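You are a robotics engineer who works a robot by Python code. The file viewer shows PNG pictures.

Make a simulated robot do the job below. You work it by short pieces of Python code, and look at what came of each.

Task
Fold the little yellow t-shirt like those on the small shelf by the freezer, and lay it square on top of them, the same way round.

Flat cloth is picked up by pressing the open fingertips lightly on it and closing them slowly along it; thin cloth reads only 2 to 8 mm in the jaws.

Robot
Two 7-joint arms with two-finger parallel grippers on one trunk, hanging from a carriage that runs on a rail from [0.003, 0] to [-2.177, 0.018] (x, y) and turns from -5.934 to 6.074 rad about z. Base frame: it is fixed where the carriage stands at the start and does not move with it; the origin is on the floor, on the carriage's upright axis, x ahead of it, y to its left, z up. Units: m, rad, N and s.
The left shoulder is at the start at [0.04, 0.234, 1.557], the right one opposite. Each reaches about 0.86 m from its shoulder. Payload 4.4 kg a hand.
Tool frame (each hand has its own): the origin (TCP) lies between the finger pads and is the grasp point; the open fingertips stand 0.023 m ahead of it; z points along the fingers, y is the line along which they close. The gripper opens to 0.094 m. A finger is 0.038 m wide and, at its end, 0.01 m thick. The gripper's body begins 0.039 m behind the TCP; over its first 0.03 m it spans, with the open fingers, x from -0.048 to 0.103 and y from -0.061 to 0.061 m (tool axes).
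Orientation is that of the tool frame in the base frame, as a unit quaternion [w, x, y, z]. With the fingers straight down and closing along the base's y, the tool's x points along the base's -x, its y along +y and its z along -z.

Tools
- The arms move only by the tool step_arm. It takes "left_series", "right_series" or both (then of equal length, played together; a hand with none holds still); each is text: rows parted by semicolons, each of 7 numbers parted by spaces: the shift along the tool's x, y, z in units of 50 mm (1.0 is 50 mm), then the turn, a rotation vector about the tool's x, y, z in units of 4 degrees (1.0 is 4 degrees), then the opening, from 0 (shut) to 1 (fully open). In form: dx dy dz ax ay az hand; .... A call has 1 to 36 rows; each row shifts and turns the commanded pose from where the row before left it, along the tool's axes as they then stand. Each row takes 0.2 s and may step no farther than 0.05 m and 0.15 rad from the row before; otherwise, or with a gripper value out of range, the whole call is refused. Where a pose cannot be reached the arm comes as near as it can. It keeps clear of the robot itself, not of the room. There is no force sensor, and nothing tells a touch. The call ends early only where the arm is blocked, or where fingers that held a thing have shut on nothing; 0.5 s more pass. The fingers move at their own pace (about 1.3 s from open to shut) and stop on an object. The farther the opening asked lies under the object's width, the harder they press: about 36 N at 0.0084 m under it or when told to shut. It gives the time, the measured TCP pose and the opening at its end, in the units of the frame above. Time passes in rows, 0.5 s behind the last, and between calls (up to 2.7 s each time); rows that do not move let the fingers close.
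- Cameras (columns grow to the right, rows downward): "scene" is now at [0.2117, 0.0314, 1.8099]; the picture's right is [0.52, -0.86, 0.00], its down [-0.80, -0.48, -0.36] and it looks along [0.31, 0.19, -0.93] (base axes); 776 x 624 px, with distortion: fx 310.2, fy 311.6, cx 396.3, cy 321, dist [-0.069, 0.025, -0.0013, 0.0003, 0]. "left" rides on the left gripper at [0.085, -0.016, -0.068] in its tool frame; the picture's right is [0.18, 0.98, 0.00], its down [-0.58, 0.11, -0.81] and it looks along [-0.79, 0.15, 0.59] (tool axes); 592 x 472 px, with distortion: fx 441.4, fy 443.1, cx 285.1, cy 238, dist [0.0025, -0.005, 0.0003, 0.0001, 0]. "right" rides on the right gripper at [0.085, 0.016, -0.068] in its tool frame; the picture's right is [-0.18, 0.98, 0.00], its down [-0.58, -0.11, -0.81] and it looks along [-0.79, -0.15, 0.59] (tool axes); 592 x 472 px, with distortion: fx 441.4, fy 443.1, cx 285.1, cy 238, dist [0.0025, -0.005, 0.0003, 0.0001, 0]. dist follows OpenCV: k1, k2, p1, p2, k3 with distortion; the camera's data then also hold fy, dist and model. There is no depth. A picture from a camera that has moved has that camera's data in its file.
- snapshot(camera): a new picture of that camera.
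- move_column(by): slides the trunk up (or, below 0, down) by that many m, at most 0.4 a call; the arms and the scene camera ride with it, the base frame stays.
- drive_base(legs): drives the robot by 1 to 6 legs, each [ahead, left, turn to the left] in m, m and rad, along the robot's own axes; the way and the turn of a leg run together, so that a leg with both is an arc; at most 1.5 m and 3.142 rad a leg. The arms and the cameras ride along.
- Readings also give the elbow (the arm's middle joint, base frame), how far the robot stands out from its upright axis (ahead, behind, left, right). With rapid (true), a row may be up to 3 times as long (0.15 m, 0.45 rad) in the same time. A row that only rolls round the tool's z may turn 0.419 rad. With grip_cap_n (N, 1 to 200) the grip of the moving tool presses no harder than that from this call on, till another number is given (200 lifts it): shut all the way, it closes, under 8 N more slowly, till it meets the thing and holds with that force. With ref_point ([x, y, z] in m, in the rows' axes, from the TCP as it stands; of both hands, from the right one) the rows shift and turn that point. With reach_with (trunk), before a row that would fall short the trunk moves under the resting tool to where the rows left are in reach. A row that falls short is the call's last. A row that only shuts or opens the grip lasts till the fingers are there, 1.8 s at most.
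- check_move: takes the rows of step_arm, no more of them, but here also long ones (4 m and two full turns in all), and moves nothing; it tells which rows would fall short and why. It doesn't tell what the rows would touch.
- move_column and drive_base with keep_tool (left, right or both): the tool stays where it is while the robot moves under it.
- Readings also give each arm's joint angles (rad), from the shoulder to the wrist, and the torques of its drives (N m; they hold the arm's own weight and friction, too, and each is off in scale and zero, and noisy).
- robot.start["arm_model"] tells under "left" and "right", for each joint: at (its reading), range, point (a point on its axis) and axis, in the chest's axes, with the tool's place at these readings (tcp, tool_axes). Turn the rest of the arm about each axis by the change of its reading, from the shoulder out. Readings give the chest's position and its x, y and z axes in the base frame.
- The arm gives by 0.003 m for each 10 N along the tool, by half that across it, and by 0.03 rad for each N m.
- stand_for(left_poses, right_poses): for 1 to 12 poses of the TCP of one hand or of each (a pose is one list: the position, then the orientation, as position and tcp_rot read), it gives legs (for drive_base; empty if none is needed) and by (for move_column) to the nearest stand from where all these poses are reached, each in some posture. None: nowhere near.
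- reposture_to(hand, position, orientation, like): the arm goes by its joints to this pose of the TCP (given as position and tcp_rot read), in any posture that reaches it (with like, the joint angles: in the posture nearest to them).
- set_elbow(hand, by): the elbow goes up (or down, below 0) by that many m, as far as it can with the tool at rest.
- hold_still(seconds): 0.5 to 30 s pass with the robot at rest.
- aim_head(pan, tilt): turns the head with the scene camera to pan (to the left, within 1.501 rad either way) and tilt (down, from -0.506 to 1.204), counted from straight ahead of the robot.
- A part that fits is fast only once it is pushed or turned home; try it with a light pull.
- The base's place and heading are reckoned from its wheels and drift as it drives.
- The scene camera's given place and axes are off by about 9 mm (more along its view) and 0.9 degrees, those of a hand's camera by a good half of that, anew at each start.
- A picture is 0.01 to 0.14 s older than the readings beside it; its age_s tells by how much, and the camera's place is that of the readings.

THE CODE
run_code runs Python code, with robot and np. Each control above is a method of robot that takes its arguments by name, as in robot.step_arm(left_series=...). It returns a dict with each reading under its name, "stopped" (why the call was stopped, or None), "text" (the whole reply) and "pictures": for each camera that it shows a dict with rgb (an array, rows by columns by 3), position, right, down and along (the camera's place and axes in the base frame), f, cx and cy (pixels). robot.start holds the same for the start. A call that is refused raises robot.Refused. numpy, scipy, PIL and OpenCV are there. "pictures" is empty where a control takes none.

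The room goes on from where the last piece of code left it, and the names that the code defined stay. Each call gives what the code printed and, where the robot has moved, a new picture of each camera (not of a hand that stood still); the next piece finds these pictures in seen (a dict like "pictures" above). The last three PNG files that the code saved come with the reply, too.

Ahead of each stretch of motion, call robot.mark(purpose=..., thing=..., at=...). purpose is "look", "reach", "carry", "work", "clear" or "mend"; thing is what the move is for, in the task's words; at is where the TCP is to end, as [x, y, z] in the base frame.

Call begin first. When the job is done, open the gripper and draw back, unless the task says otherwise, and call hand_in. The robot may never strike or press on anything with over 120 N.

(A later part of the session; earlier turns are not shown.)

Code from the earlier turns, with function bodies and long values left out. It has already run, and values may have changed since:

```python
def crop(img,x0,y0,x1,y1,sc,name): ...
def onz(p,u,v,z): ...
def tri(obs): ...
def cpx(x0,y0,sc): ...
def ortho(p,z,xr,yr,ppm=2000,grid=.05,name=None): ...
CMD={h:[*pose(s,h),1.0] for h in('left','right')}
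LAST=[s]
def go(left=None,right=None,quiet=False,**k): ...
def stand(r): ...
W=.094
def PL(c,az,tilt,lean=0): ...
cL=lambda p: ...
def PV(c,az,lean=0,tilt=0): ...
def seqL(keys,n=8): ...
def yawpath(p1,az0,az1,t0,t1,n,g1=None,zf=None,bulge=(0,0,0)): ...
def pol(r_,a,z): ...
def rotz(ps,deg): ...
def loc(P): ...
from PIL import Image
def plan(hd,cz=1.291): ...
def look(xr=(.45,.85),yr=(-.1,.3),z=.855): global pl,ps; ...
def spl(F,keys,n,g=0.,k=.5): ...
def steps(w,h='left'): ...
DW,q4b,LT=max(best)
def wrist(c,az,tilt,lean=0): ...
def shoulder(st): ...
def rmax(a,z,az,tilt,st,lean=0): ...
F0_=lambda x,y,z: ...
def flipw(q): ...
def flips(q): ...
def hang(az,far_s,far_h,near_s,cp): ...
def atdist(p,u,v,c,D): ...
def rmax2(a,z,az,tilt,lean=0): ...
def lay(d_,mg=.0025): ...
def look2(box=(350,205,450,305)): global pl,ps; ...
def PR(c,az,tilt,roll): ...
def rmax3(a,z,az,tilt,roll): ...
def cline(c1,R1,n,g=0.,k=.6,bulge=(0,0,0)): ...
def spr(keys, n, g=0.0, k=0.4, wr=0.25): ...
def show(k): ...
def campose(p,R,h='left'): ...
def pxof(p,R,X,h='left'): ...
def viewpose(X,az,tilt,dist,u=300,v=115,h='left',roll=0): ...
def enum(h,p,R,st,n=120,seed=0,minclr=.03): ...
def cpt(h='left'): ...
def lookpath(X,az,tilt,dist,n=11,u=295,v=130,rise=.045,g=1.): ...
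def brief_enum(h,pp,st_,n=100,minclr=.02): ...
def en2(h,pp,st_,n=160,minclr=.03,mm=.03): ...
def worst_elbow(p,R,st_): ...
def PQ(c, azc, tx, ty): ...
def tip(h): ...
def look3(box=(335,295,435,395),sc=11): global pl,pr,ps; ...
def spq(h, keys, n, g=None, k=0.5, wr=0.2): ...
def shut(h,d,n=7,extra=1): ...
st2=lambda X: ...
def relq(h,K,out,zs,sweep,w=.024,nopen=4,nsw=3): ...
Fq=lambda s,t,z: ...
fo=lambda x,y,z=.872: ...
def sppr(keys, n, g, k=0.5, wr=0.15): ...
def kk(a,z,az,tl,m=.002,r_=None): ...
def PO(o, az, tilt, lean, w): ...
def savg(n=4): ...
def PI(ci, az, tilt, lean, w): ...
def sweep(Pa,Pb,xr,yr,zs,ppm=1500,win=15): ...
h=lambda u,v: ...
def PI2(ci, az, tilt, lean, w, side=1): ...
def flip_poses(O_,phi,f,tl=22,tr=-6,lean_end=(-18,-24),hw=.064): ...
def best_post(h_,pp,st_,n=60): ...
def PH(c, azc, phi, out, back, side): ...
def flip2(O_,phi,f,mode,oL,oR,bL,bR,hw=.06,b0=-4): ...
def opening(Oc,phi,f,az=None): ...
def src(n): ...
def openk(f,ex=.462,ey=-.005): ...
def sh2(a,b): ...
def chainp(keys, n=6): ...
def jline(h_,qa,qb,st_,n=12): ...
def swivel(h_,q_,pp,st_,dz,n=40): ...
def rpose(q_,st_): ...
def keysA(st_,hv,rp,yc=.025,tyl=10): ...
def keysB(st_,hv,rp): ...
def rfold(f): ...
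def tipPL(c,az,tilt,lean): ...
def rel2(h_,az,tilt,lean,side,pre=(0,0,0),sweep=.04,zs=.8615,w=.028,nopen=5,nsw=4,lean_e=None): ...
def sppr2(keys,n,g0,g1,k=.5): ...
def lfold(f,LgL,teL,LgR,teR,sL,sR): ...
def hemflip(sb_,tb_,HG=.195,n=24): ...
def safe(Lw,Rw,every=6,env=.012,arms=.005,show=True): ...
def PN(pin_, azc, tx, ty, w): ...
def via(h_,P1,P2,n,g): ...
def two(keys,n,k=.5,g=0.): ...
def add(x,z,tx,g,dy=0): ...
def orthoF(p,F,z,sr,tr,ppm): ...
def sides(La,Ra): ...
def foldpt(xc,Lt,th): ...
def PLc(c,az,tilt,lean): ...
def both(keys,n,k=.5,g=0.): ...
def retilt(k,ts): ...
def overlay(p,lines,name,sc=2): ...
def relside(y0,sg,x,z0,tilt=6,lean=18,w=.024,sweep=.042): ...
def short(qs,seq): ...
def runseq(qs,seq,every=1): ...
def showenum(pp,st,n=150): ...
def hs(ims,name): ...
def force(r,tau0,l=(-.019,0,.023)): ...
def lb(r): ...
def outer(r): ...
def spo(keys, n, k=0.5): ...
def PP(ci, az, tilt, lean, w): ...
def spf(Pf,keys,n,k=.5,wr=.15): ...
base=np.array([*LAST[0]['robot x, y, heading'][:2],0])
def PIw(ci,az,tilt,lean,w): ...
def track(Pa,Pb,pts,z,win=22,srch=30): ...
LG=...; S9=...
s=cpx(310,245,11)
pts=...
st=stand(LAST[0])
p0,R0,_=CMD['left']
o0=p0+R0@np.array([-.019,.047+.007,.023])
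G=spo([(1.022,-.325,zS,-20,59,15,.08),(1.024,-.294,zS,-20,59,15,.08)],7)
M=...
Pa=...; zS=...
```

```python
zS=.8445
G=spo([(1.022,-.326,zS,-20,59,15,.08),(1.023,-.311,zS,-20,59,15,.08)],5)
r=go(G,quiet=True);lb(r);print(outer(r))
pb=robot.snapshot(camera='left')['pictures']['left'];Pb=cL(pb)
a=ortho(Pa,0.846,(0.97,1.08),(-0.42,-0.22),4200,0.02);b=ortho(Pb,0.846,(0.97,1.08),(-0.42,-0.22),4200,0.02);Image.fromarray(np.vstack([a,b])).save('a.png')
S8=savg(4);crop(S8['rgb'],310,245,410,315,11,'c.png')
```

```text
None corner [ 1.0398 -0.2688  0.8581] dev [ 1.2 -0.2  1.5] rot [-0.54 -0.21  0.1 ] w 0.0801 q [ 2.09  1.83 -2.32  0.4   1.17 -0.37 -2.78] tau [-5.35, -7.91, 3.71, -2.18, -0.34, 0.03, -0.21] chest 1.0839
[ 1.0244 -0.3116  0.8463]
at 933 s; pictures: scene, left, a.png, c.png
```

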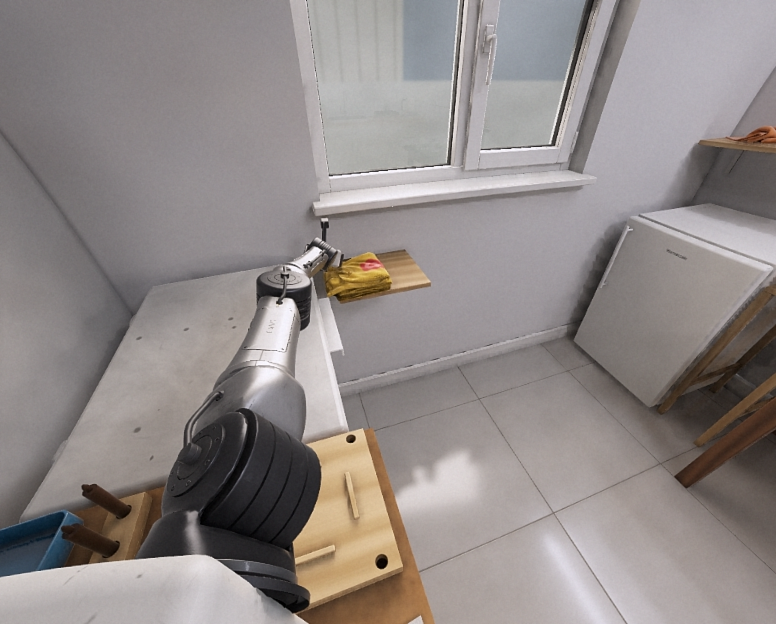

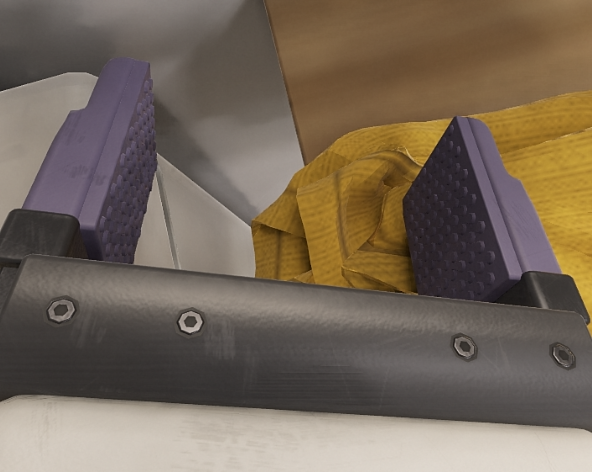

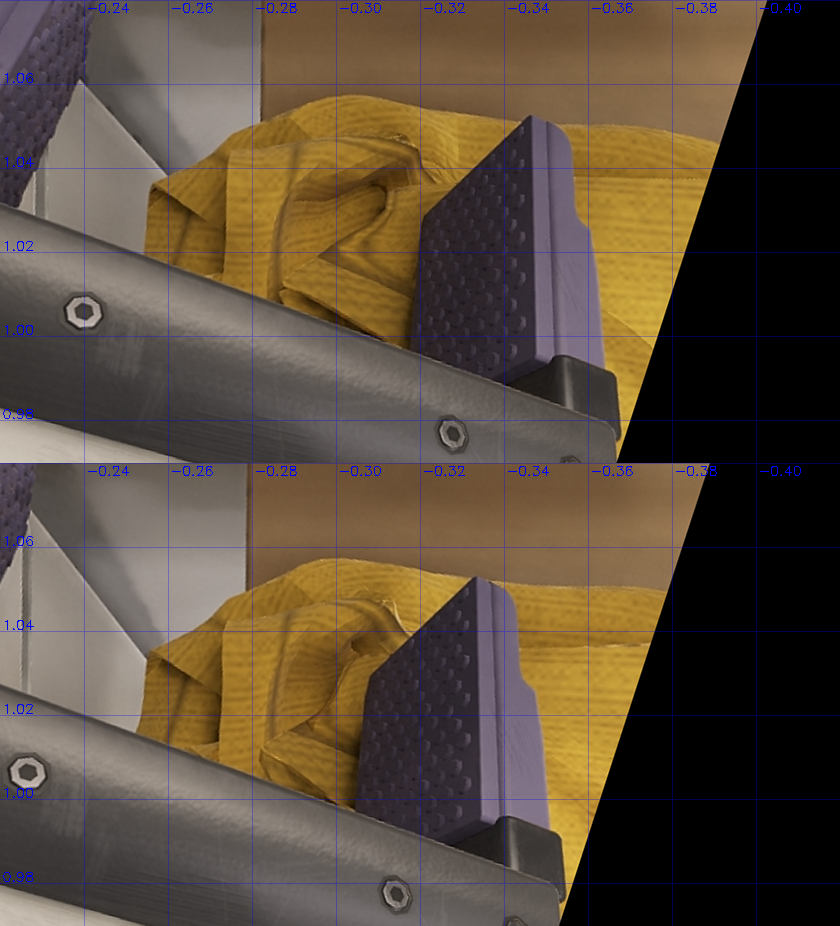

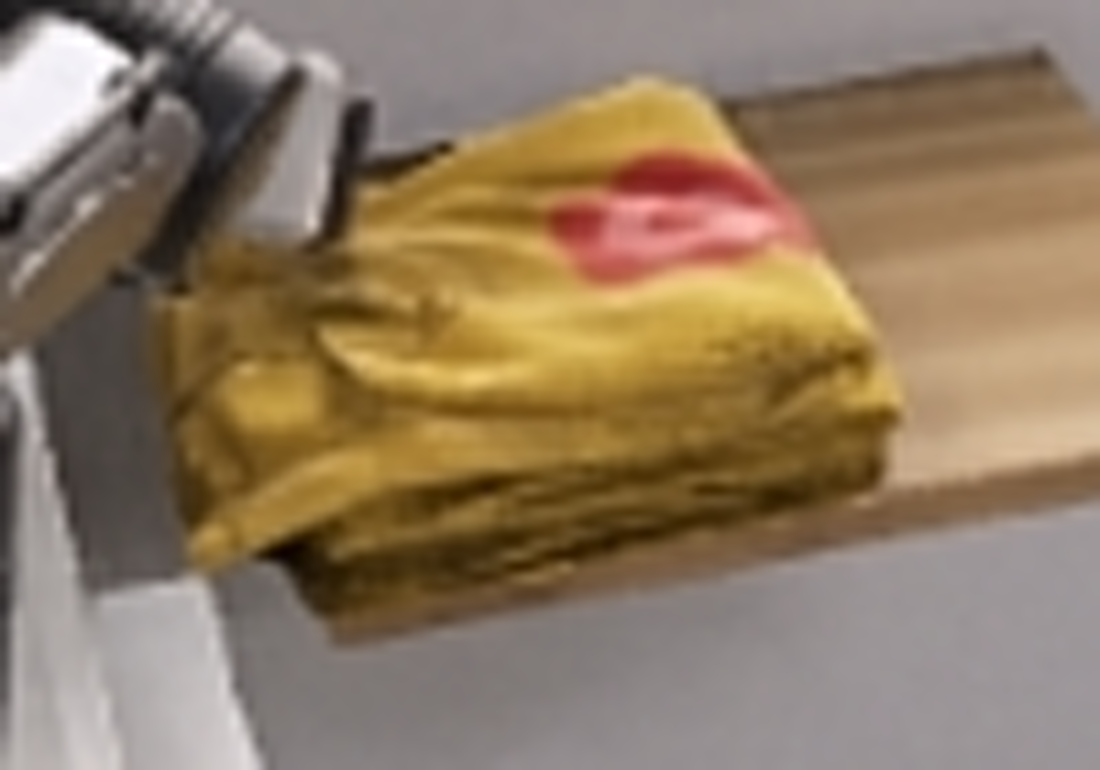

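```python
G=spo([(1.023,-.311,zS,-20,59,15,.08),(1.025,-.290,zS,-20,59,15,.08)],6)
r=go(G,quiet=True);lb(r);print(outer(r))
pc=robot.snapshot(camera='left')['pictures']['left'];Pc_=cL(pc)
M=spo([(1.025,-.290,zS,-20,59,15,.08),(1.023,-.290,.875,-19,58,15,.08),(.97,-.305,.915,-12,52,14,.08),(.915,-.318,.90,-6,46,14,.08)],12)
if safe(M,None,every=4):
    r=go(M,quiet=True);lb(r)
    pd=robot.snapshot(camera='left')['pictures']['left'];Pd=cL(pd)
    a=ortho(Pc_,0.846,(0.97,1.08),(-0.42,-0.22),4200,0.02);b=ortho(Pd,0.855,(0.86,1.06),(-0.42,-0.22),4200,0.02);Image.fromarray(np.vstack([a,b])).save('a.png')
    S8=savg(4);crop(S8['rgb'],310,245,410,315,11,'c.png')
```

```text
None corner [ 1.0409 -0.2456  0.8572] dev [0.3 1.9 0.6] rot [-0.42 -0.14  0.16] w 0.0801 q [ 1.97  1.88 -2.21  0.46  1.15 -0.37 -2.75] tau [-5.96, -7.26, 4.21, -3.02, -0.14, 0.3, -0.19] chest 1.0838
[ 1.0255 -0.2885  0.8453]
0       err 0.000 0.000 arms 0.345 L lid 0.055 R table 0.064 elb [ 0.59 -0.12  1.04] [-0.56 -0.17  1.03] [ 1.9  1.9 -2.2  0.5  1.2 -0.4 -2.8] [ 1.3  0.9 -1.4  2.1  1.1 -1.4 -2.2]
4       err 0.000 0.000 arms 0.345 L lid 0.104 R table 0.064 elb [ 0.59 -0.08  1.07] [-0.56 -0.17  1.03] [ 1.6  2.  -1.8  0.8  1.  -0.6 -2.5] [ 1.3  0.9 -1.4  2.1  1.1 -1.4 -2.2]
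8       err 0.000 0.000 arms 0.345 L table 0.122 R table 0.064 elb [ 0.59 -0.05  1.09] [-0.56 -0.17  1.03] [ 1.5  2.  -1.7  1.1  0.9 -1.  -2.2] [ 1.3  0.9 -1.4  2.1  1.1 -1.4 -2.2]
11      err 0.000 0.000 arms 0.345 L lid 0.118 R table 0.064 elb [ 0.59 -0.05  1.1 ] [-0.56 -0.17  1.03] [ 1.5  2.1 -1.7  1.2  0.9 -1.1 -2.1] [ 1.3  0.9 -1.4  2.1  1.1 -1.4 -2.2]
worst [0.0002 0.    ] [0.3447 0.0547 0.0639]
check: every row is in reach
OK
 None corner [ 0.9198 -0.2702  0.911 ] dev [ 0.   2.4 -0.3] rot [-0.03 -0.13  0.4 ] w 0.0801 q [ 1.48  2.06 -1.67  1.2   0.85 -1.12 -2.12] tau [-5.49, 1.61, 11.77, -0.9, -0.53, 0.3, -0.03] chest 1.0851
at 939 s; pictures: scene, left, a.png, c.png
```

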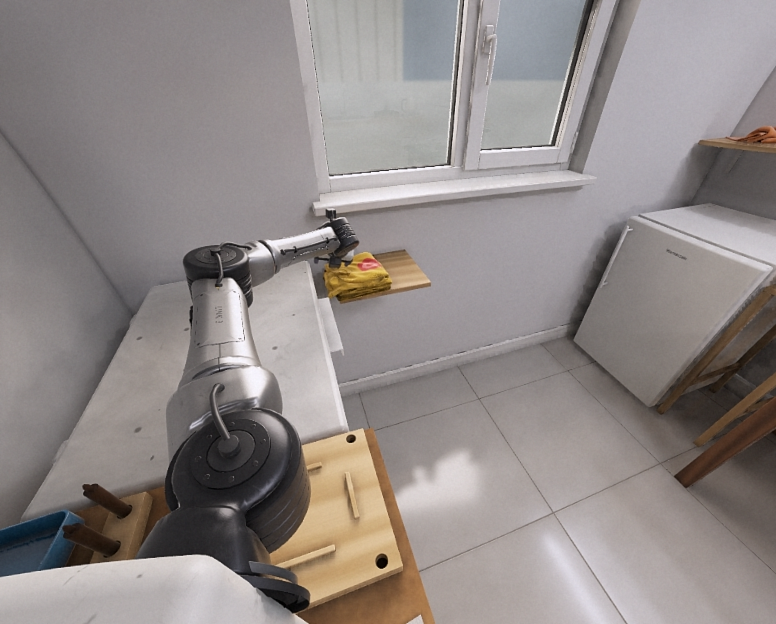

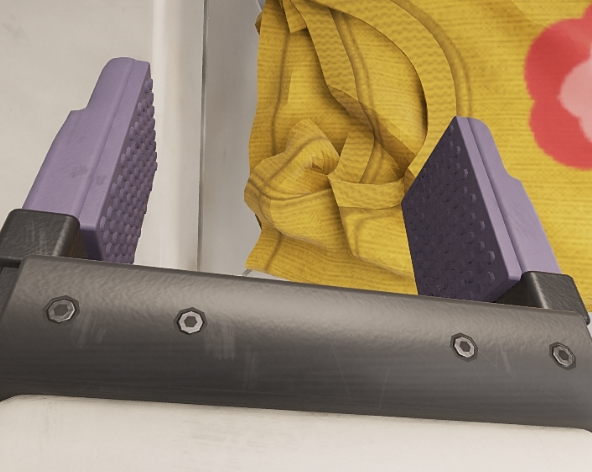

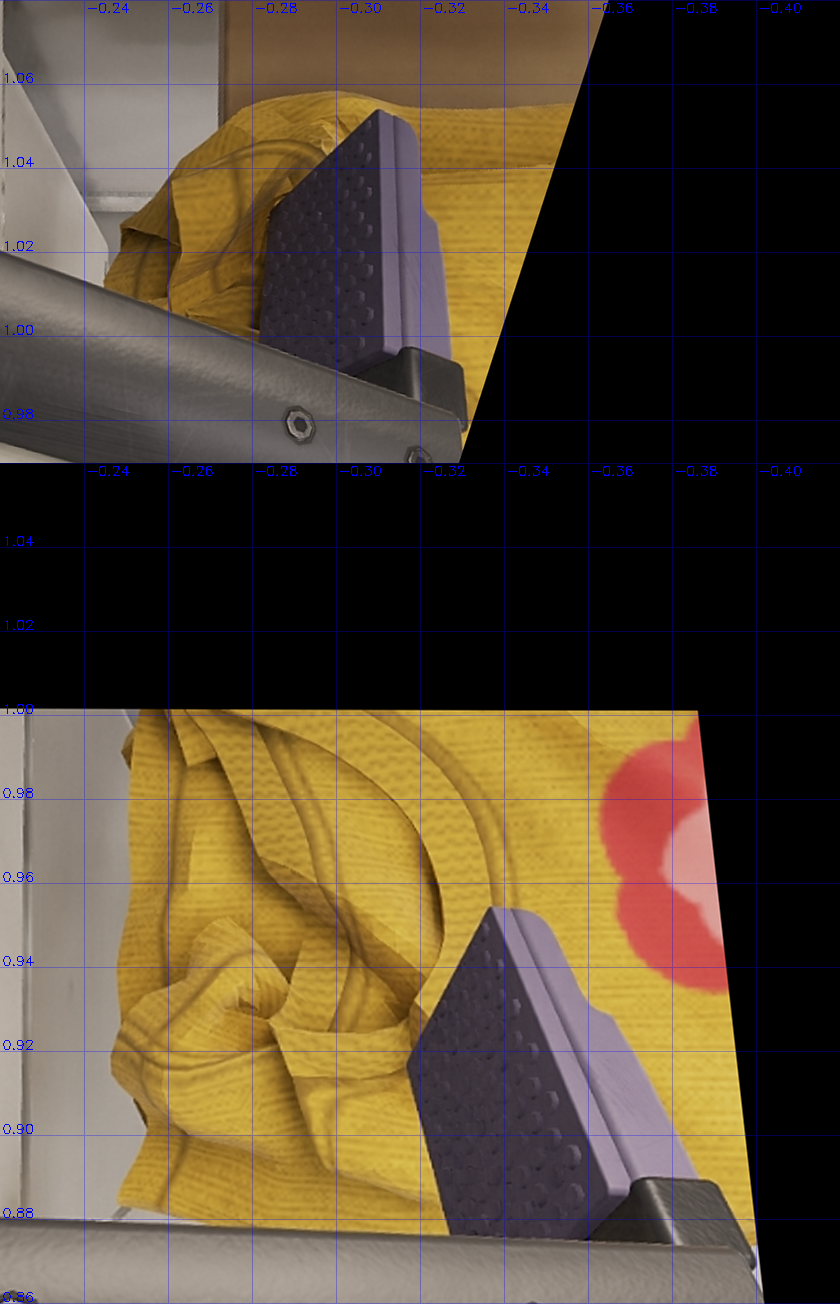

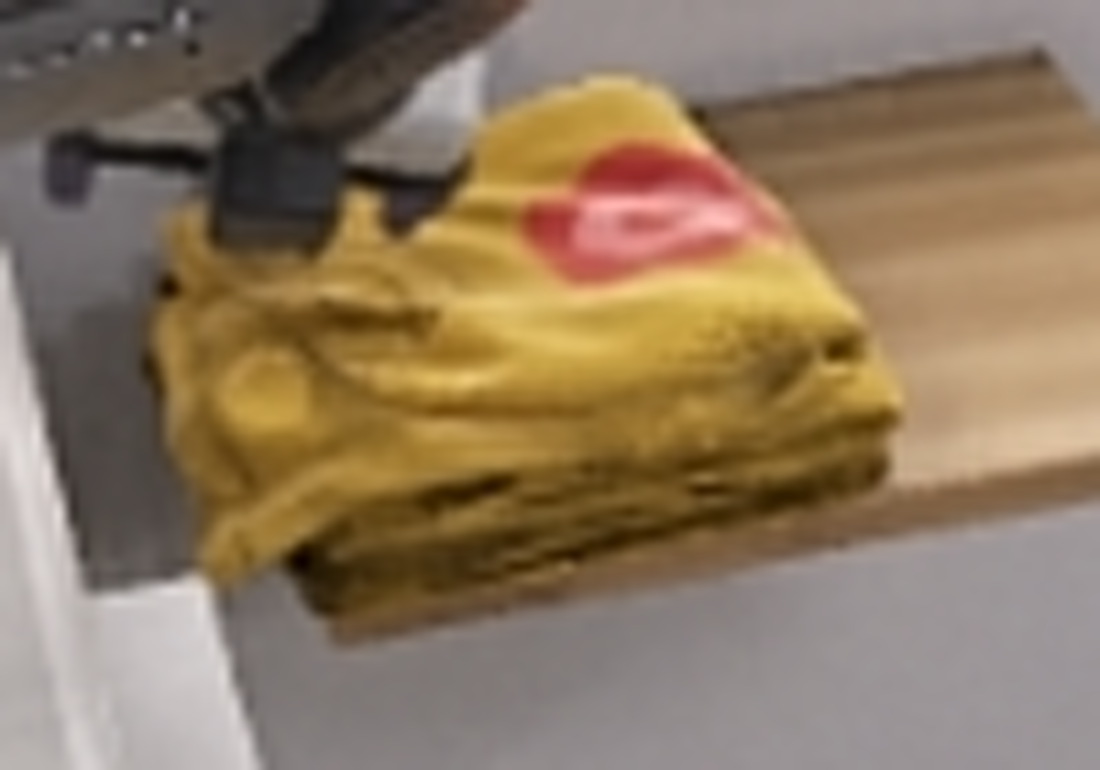

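```python
r=LAST[0];lb(r);print(outer(r),CMD['left'][0],CMD['left'][2])
pd=robot.snapshot(camera='left')['pictures']['left'];Pd=cL(pd);Image.fromarray(pd['rgb']).resize((1184,944)).save('l.png')
S8=savg(6);crop(S8['rgb'],310,245,410,315,11,'c.png')
a=ortho(S9,0.85,(0.80,1.12),(-0.50,-0.20),2400,0.02);b=ortho(S8,0.85,(0.80,1.12),(-0.50,-0.20),2400,0.02);hs([a,b],'a.png')
print(Pd['position'])
```

```text
None corner [ 0.9198 -0.2702  0.911 ] dev [ 0.   2.4 -0.3] rot [-0.03 -0.13  0.4 ] w 0.0801 q [ 1.48  2.06 -1.67  1.2   0.85 -1.12 -2.12] tau [-5.49, 1.61, 11.77, -0.9, -0.53, 0.3, -0.03] chest 1.0851
[ 0.9154 -0.3156  0.8997] [ 0.9157 -0.2794  0.9401] 0.851063829787234
[ 0.9213 -0.288   1.0545]
at 939 s; pictures: l.png, c.png, a.png
```

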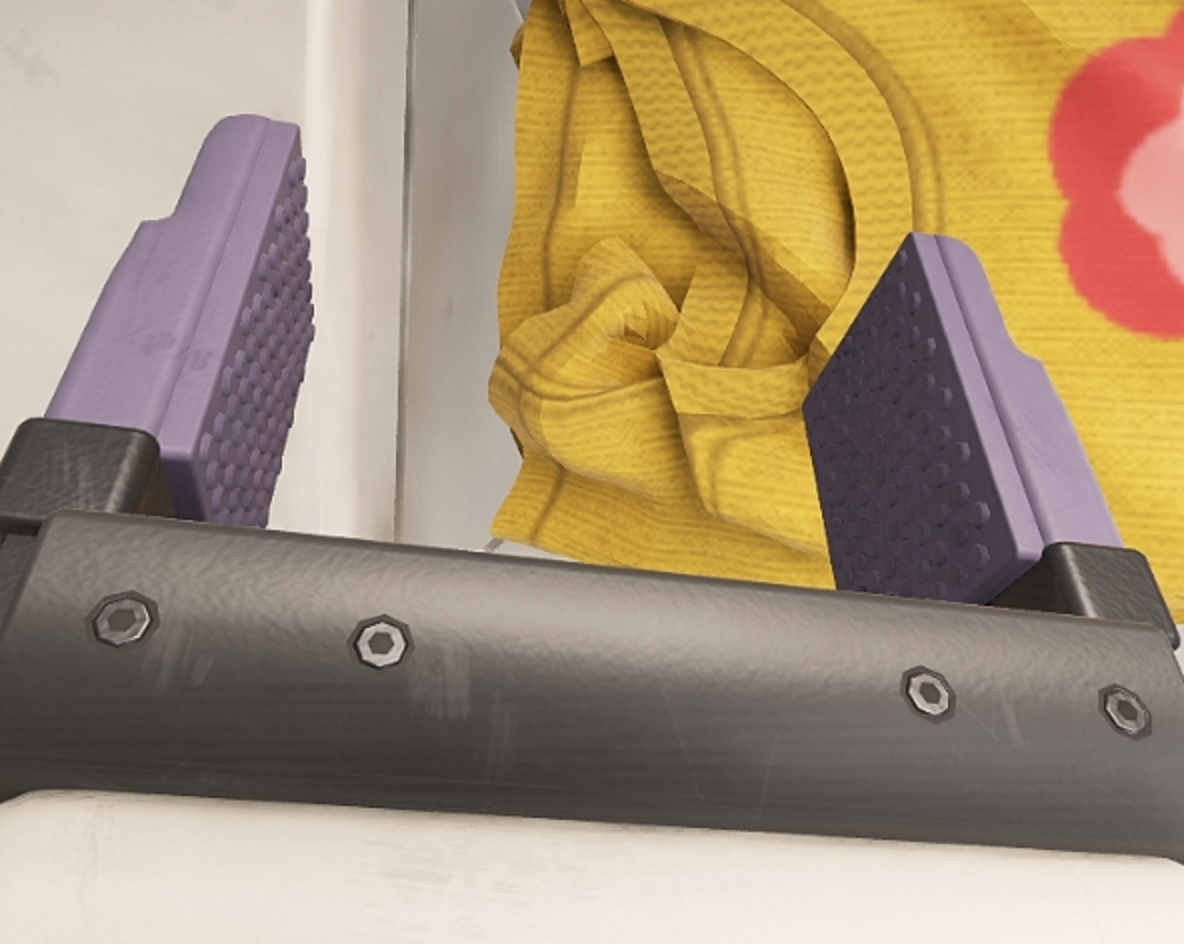

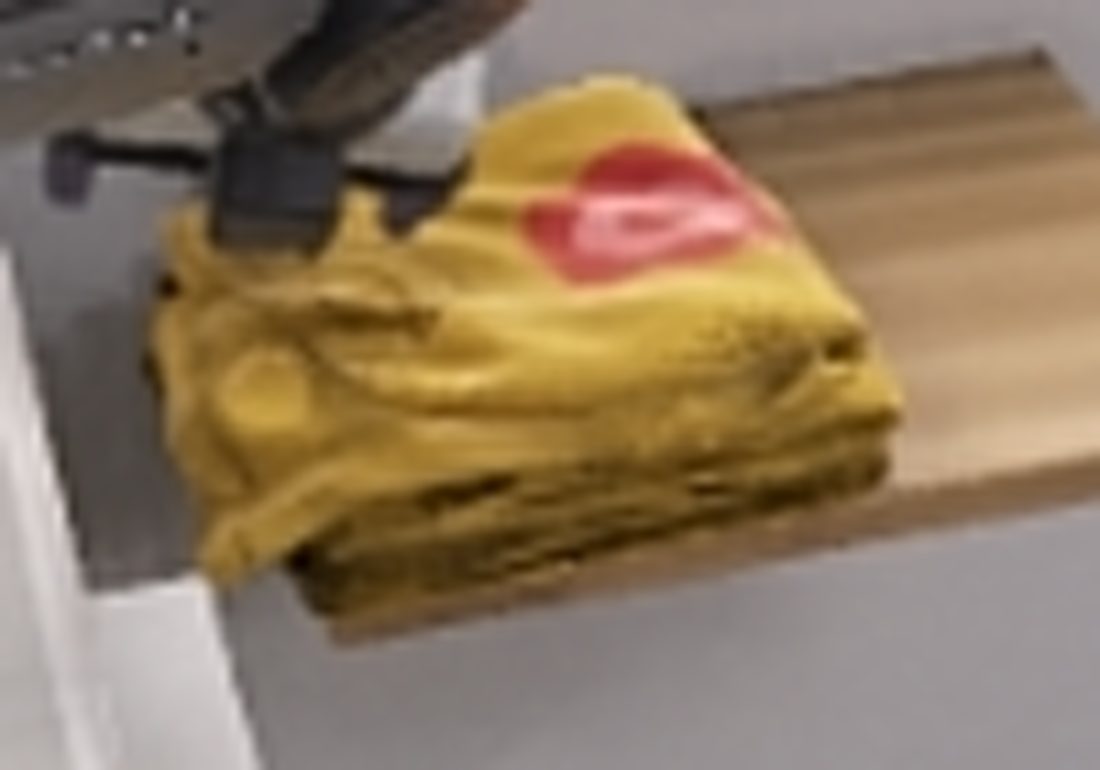

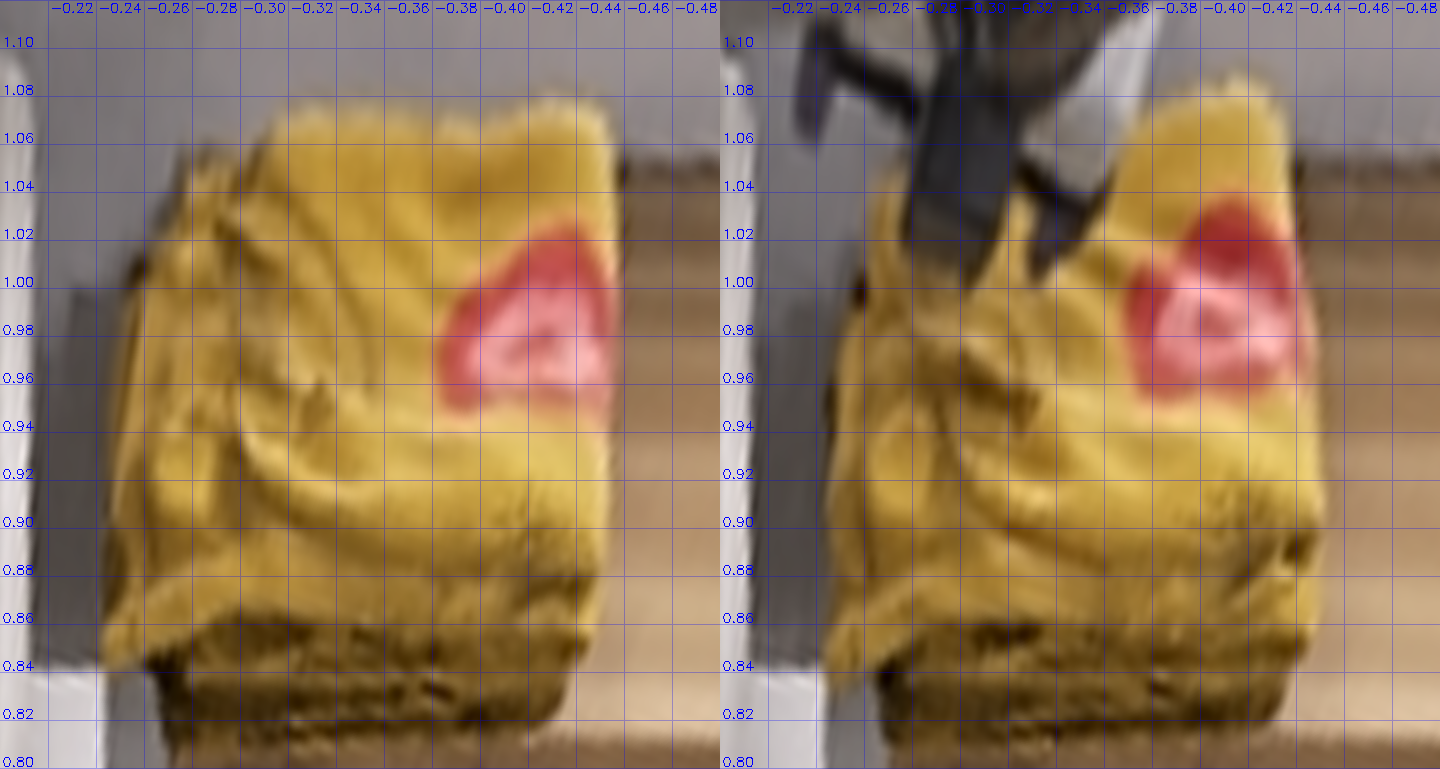

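```python
oN=np.array([.907,-.332])
M=spo([(.915,-.318,.90,-6,46,14,.08),(.908,-.331,.872,-6,46,14,.08),(*oN,.848,-6,46,14,.08)],6)
if safe(M,None,show=False):
    robot.mark(purpose='work',thing='little yellow t-shirt (even up its halves)',at=[round(float(v),3) for v in PO((.902,-.30,.845),-6,46,14,.08)[0]])
    r=go(M,quiet=True);lb(r);print(outer(r))
    for z in (.8455,.8435,.8415):
        if outer(r)[2]-(z+.0025)>.0016: z+=.0025;break
        r=go([PO((*oN,z),-6,46,14,.08)],quiet=True);lb(r);print(outer(r))
        if outer(r)[2]-z>.0015: break
    zS=z;print(zS)
    pa=robot.snapshot(camera='left')['pictures']['left'];Pa=cL(pa)
```

```text
worst [0.0002 0.    ] [0.3447 0.0754 0.0649]
check: every row is in reach
OK
 None corner [ 0.9133 -0.2849  0.86  ] dev [1.5 1.8 0.7] rot [-0.29 -0.23  0.4 ] w 0.0798 q [ 1.52  2.01 -1.83  1.19  0.84 -1.05 -2.  ] tau [-4.34, 0.91, 9.12, -0.57, -0.18, 0.11, -0.14] chest 1.0825
[ 0.909  -0.3303  0.8489]
 None corner [ 0.9134 -0.2849  0.8591] dev [1.5 1.9 2.3] rot [-0.4  -0.36  0.34] w 0.0798 q [ 1.52  2.01 -1.83  1.19  0.83 -1.05 -1.99] tau [-4.78, 0.69, 7.41, -0.32, -0.08, 0.03, -0.19] chest 1.0824
[ 0.909  -0.3303  0.8481]
0.8455
at 941 s; pictures: scene, left
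```

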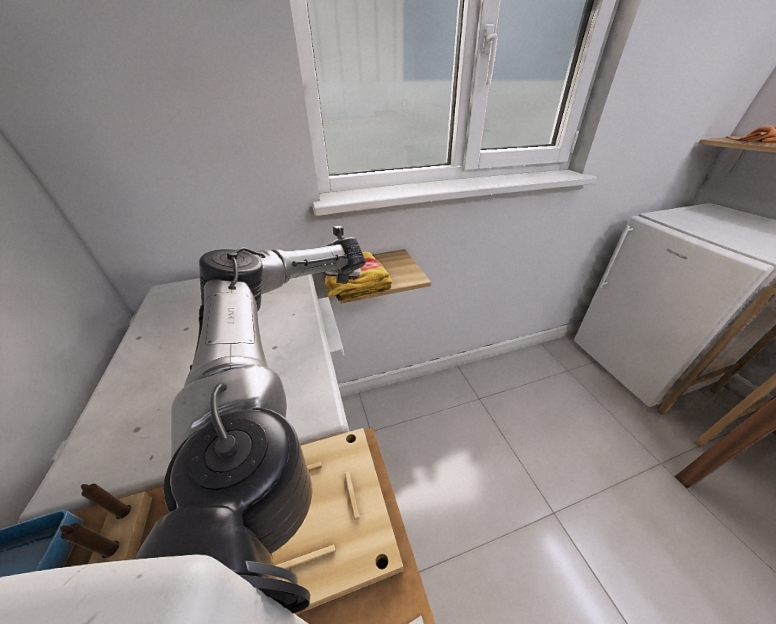

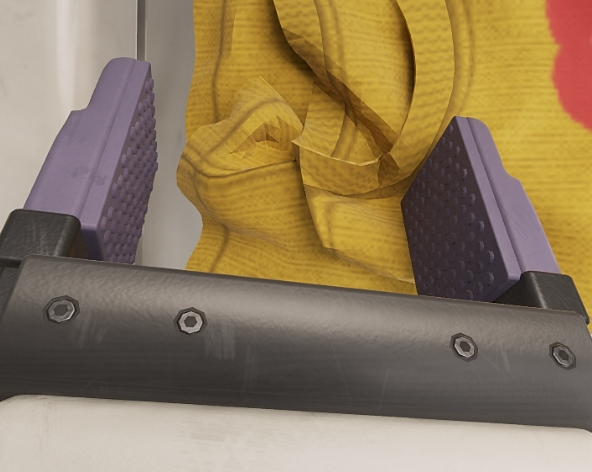

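```python
G=spo([(*oN,zS,-6,46,14,.08),(.9045,-.314,zS,-6,46,14,.08)],5)
r=go(G,quiet=True);lb(r);print(outer(r))
pb=robot.snapshot(camera='left')['pictures']['left'];Pb=cL(pb)
a=ortho(Pa,0.85,(0.87,0.98),(-0.40,-0.22),4600,0.02);b=ortho(Pb,0.85,(0.87,0.98),(-0.40,-0.22),4600,0.02);Image.fromarray(np.vstack([a,b])).save('a.png')
S8=savg(4);crop(S8['rgb'],310,245,410,315,11,'c.png')
```

```text
None corner [ 0.9103 -0.2695  0.8582] dev [ 1.  -0.5  1.4] rot [-0.82 -0.17  0.18] w 0.0801 q [ 1.51  2.05 -1.83  1.24  0.83 -1.04 -1.98] tau [-7.73, 2.47, 8.1, -1.94, -0.29, -0.73, -0.16] chest 1.0823
[ 0.9057 -0.3151  0.8474]
at 944 s; pictures: scene, left, a.png, c.png
```

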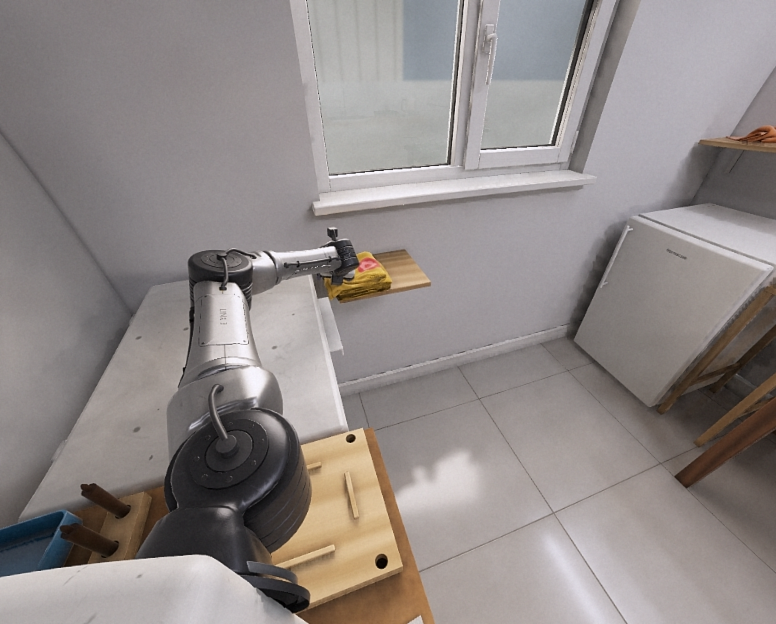

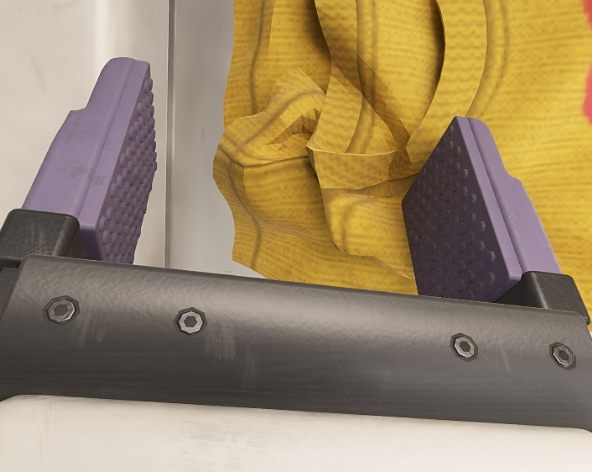

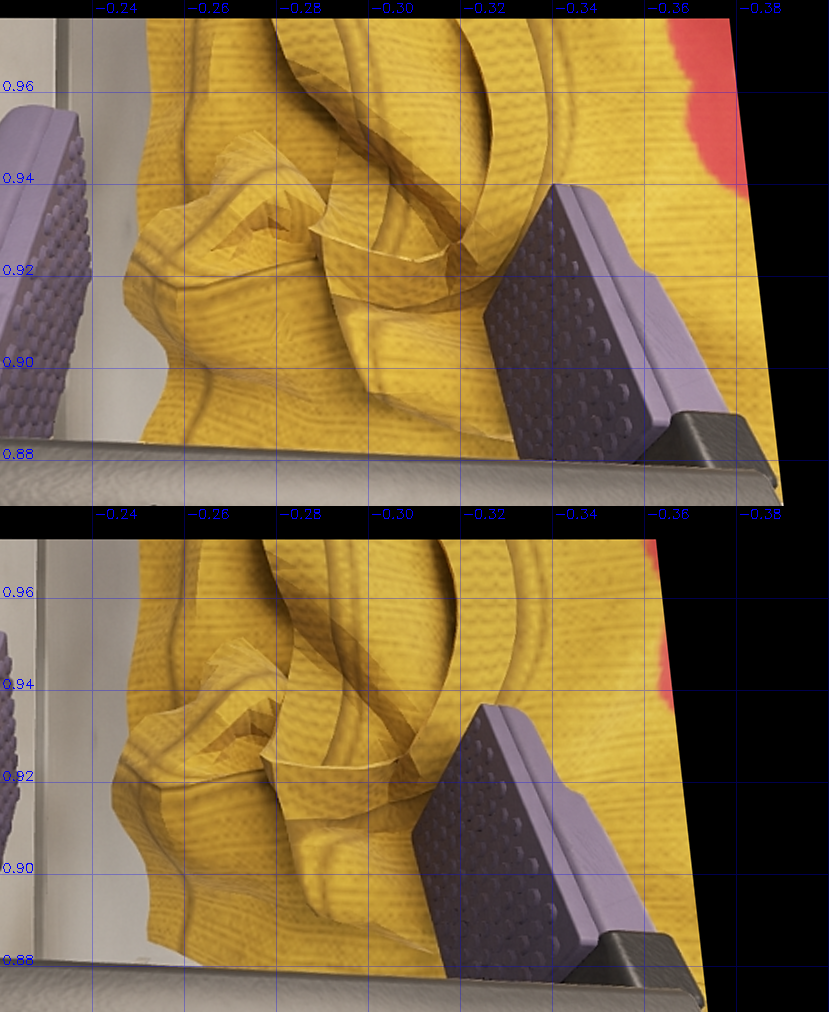

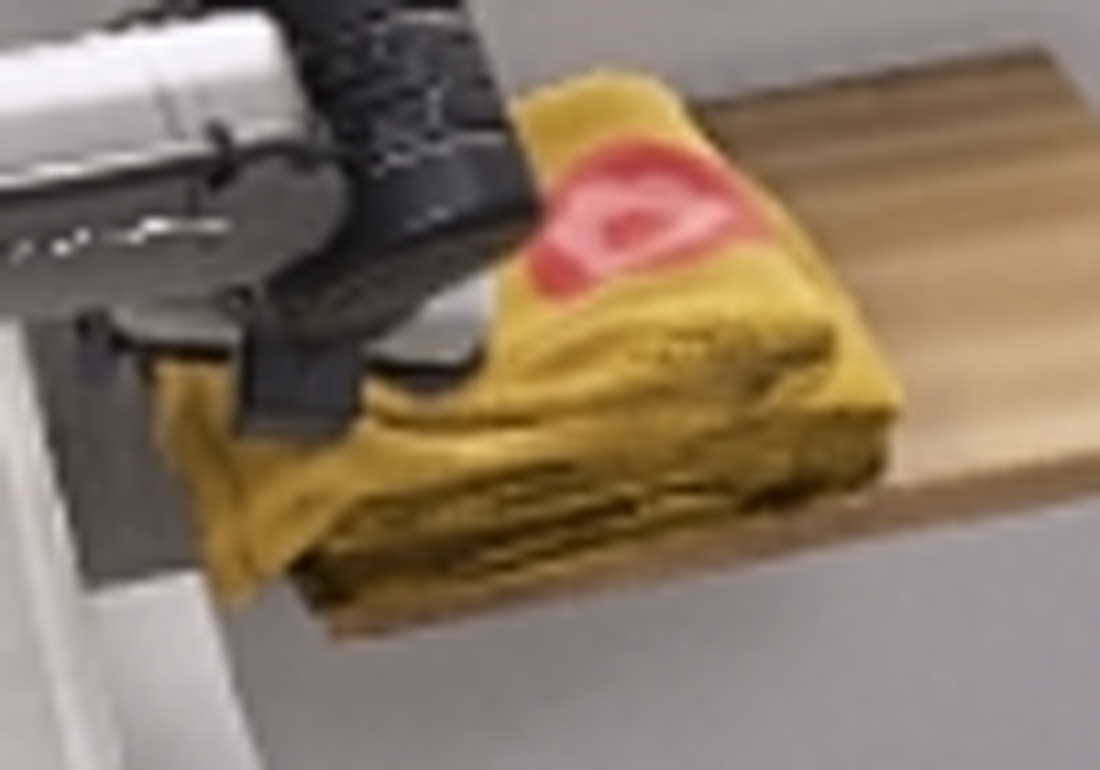

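```python
G=spo([(.9045,-.314,zS,-6,46,14,.08),(.903,-.303,zS+.0005,-6,46,14,.08)],3)
p0,R0,_=G[-1];c0=p0+R0@np.array([-.019,0,.023])
pv,Rv=viewpose([.955,-.35,.85],-4,60,.30,u=290,v=140);cv_=pv+Rv@np.array([-.019,0,.023]);print(cv_)
U=sppr([(*c0,-6,46,14),(c0[0]-.001,c0[1]-.001,.89,-6,47,13),(.89,-.29,.945,-5,54,6),(*cv_,-4,60,0)],10,.08/W)
U=[(p,R,.08/W+(1-.08/W)*np.clip((i-2)/4,0,1)) for i,(p,R,g) in enumerate(U)]
if safe(G+U,None,show=False):
    r=go(G,quiet=True);lb(r)
    robot.mark(purpose='clear',thing='little yellow t-shirt',at=[round(float(v),3) for v in U[-1][0]])
    r=go(U,quiet=True);lb(r)
    pl=robot.snapshot(camera='left')['pictures']['left'];LH=cL(pl);Image.fromarray(pl['rgb']).resize((1184,944)).save('l.png')
    S10=savg(6);crop(S10['rgb'],310,245,410,315,11,'c.png')
    ortho(LH,0.85,(0.85,1.09),(-0.50,-0.20),3400,0.02,'a.png')
```

```text
[ 0.885  -0.3209  0.9949]
worst [0.0001 0.    ] [0.3447 0.0618 0.063 ]
check: every row is in reach
OK
 None corner [ 0.9093 -0.2581  0.8579] dev [ 1.5 -0.2  0.6] rot [-0.61 -0.19  0.27] w 0.0801 q [ 1.5   2.08 -1.83  1.26  0.83 -1.03 -1.98] tau [-8.33, 2.75, 8.31, -1.78, -0.26, -0.47, -0.24] chest 1.0823
 None corner [ 0.8859 -0.3189  0.9942] dev [ 0.9  2.  -0.6] rot [-0.03 -0.    0.15] w 0.0941 q [ 1.49  2.13 -1.5   1.48  0.62 -1.18 -1.82] tau [-5.21, 1.62, 12.51, 0.08, -0.61, 0.36, -0.02] chest 1.0834
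at 950 s; pictures: scene, left, l.png, c.png, a.png
```

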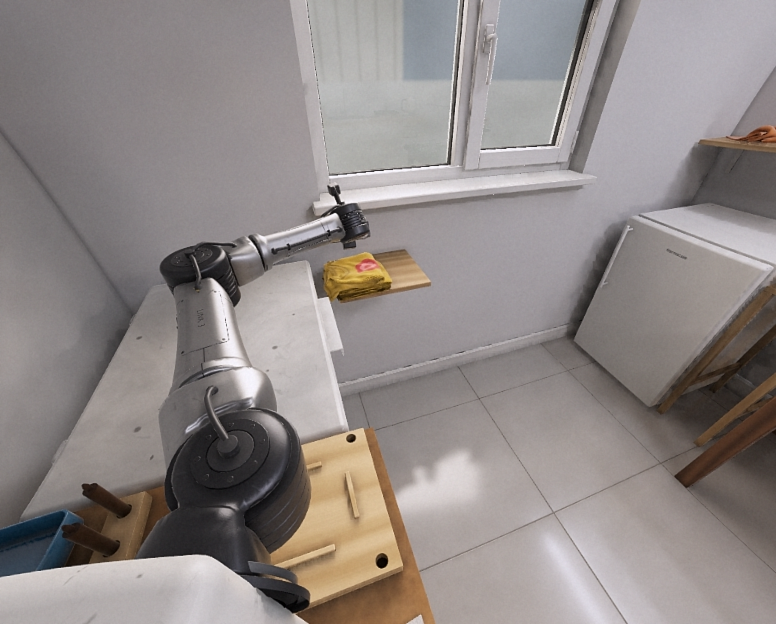

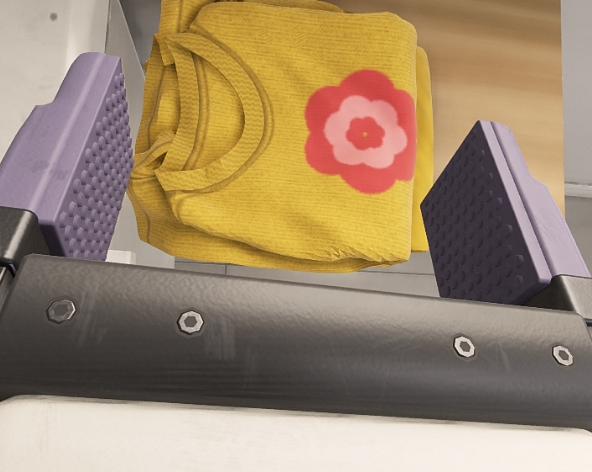

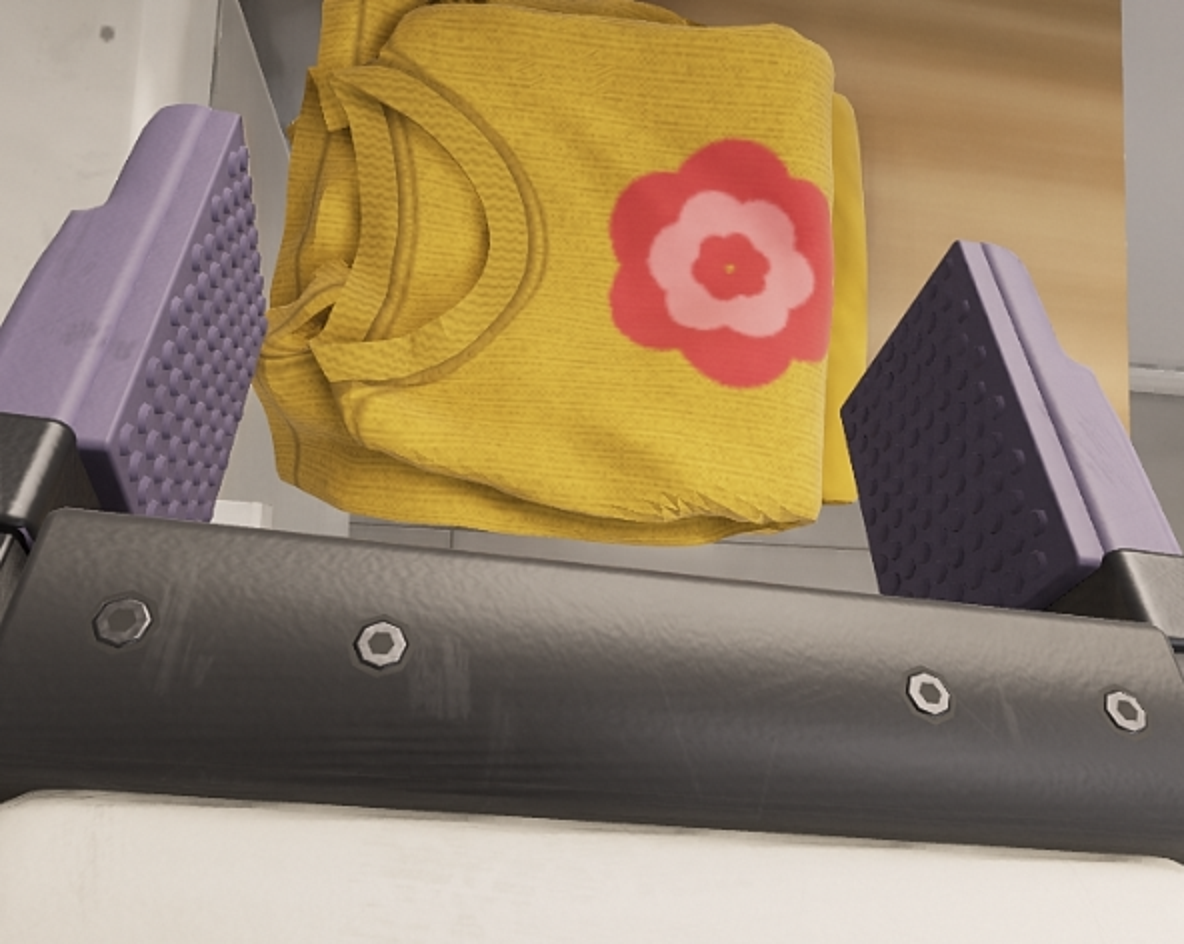

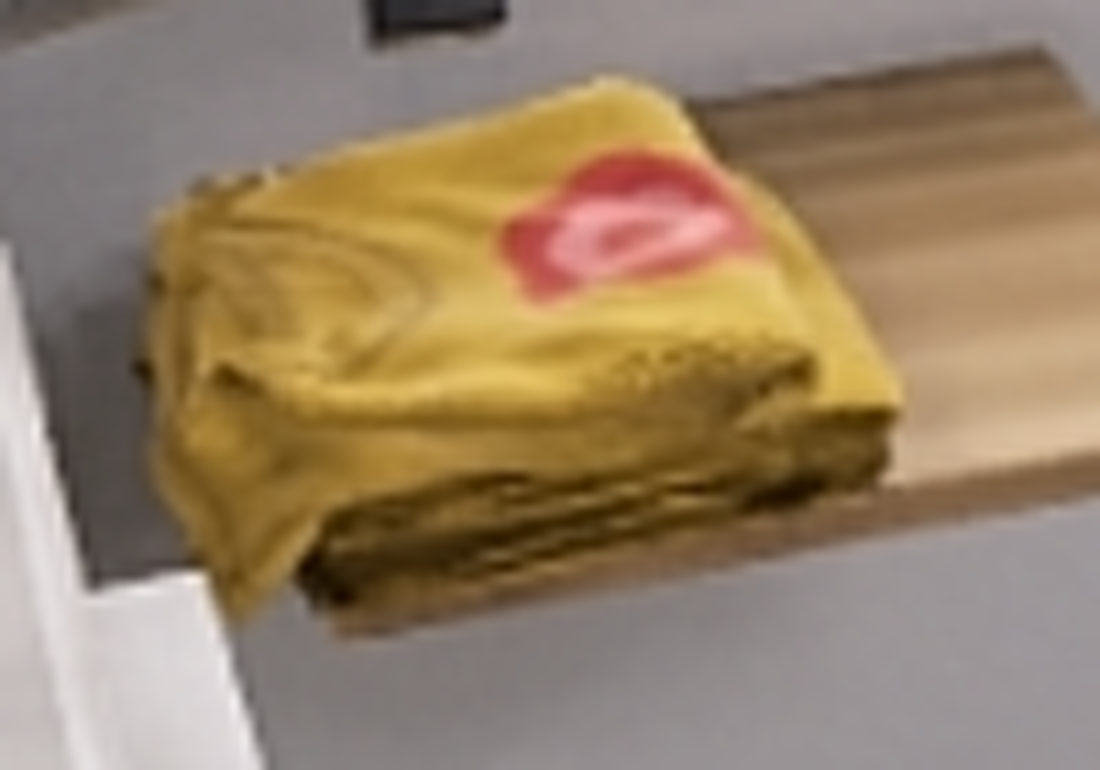

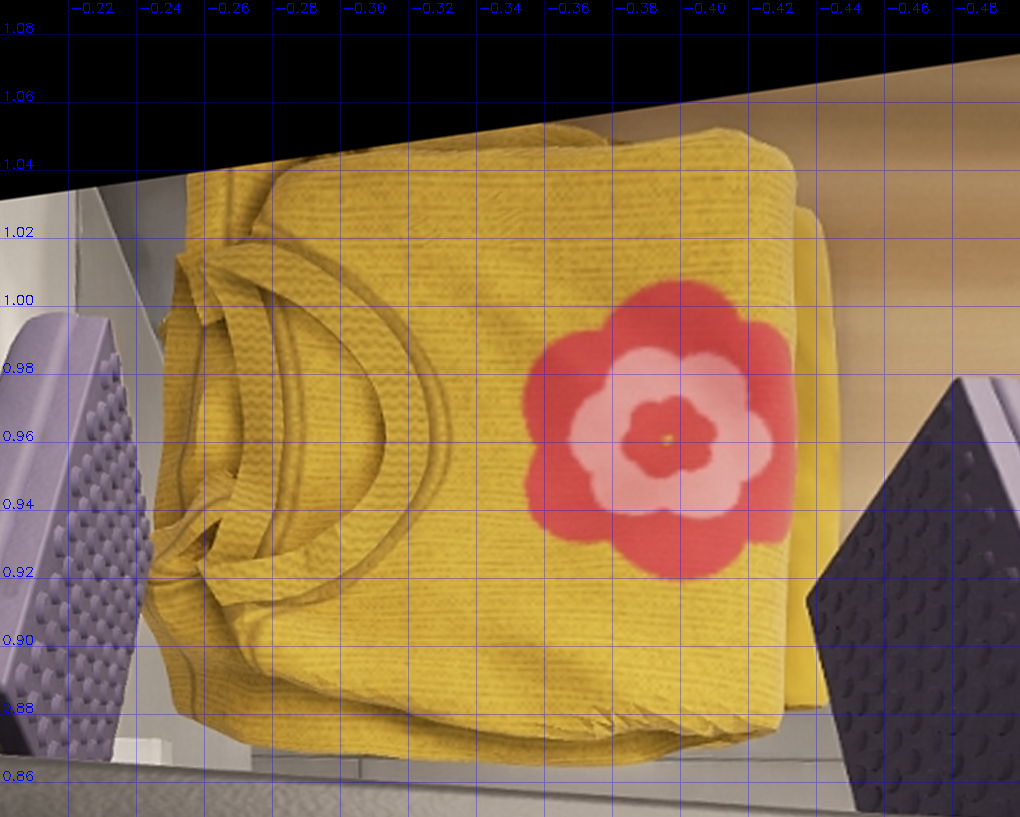

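```python
s=cpx(310,245,11)
pts={'flower':[(LH,*h(730,268)),(S10,*s(628,232))],'neck near':[(LH,*h(310,343)),(S10,*s(215,365))],'hem near corner':[(LH,*h(281,478)),(S10,*s(238,622))],
'fold near':[(LH,*h(818,515)),(S10,*s(815,372))],'pile fold near':[(LH,*h(858,497)),(S10,*s(903,408))],'fold far':[(LH,*h(800,35)),(S10,*s(635,82))],'hem far':[(LH,*h(308,68)),(S10,*s(152,215))]}
for k,v in pts.items():
    X,e=tri(v);print(k,X.round(4),np.round(e,4))
print('apex',onz(LH,*h(832,268),.85).round(4),'pile fold',onz(LH,*h(867,268),.83).round(4),LH['position'])
st=stand(LAST[0])
def slack(p,R): return round(DW-np.linalg.norm(p-R[:,2]*LT-shoulder(st)-base),4)
w0=.036;ci=np.array([.962,-.412,.8445])
for az_,tl_,ln in ((-8,54,11),(-8,56,11),(-10,54,11)):
    p,R,g=PIw(ci,az_,tl_,ln,w0);print(az_,tl_,slack(p,R),[(p+R@np.array(l)).round(4) for l in ([-.019,w0/2,.023],[-.019,w0/2+.007,.023],[-.048,.061,-.039],[-.048,0,-.039])])
for az_,tl_,ln in ((-8,56,6),(-6,57,4),(-4,57,2)):
    print(az_,tl_,ln,slack(*PL((.96,-.455,.852),az_,tl_,ln)))
```

```text
flower [ 0.9566 -0.3929  0.8618] [0.0005 0.0005]
neck near [ 0.9203 -0.2611  0.8644] [0.0007 0.0007]
hem near corner [ 0.8839 -0.2488  0.8024] [0.0043 0.0043]
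fold near [ 0.8772 -0.4281  0.8512] [0.0006 0.0006]
pile fold near [ 0.8865 -0.4564  0.8266] [0.0006 0.0006]
fold far [ 1.0373 -0.4155  0.8684] [0.0022 0.0022]
hem far [ 1.0026 -0.2563  0.8712] [0.001 0.001]
apex [ 0.9643 -0.4338  0.85  ] pile fold [ 0.9732 -0.4574  0.83  ] [ 0.856  -0.2992  1.134 ]
-8 54 0.0053 [array([ 0.9571, -0.447 ,  0.8376]), array([ 0.9561, -0.4538,  0.8363]), array([ 0.8843, -0.4819,  0.8422]), array([ 0.8926, -0.4226,  0.8538])]
-8 56 0.0087 [array([ 0.9571, -0.447 ,  0.8376]), array([ 0.9561, -0.4538,  0.8363]), array([ 0.884 , -0.4814,  0.8399]), array([ 0.8923, -0.4221,  0.8515])]
-10 54 0.0082 [array([ 0.9559, -0.4468,  0.8376]), array([ 0.9547, -0.4536,  0.8363]), array([ 0.8819, -0.4791,  0.8422]), array([ 0.8923, -0.4202,  0.8538])]
-8 56 6 0.0017
-6 57 4 0.0026
-4 57 2 0.0021
at 950 s; pictures: none, as the robot has not moved
```

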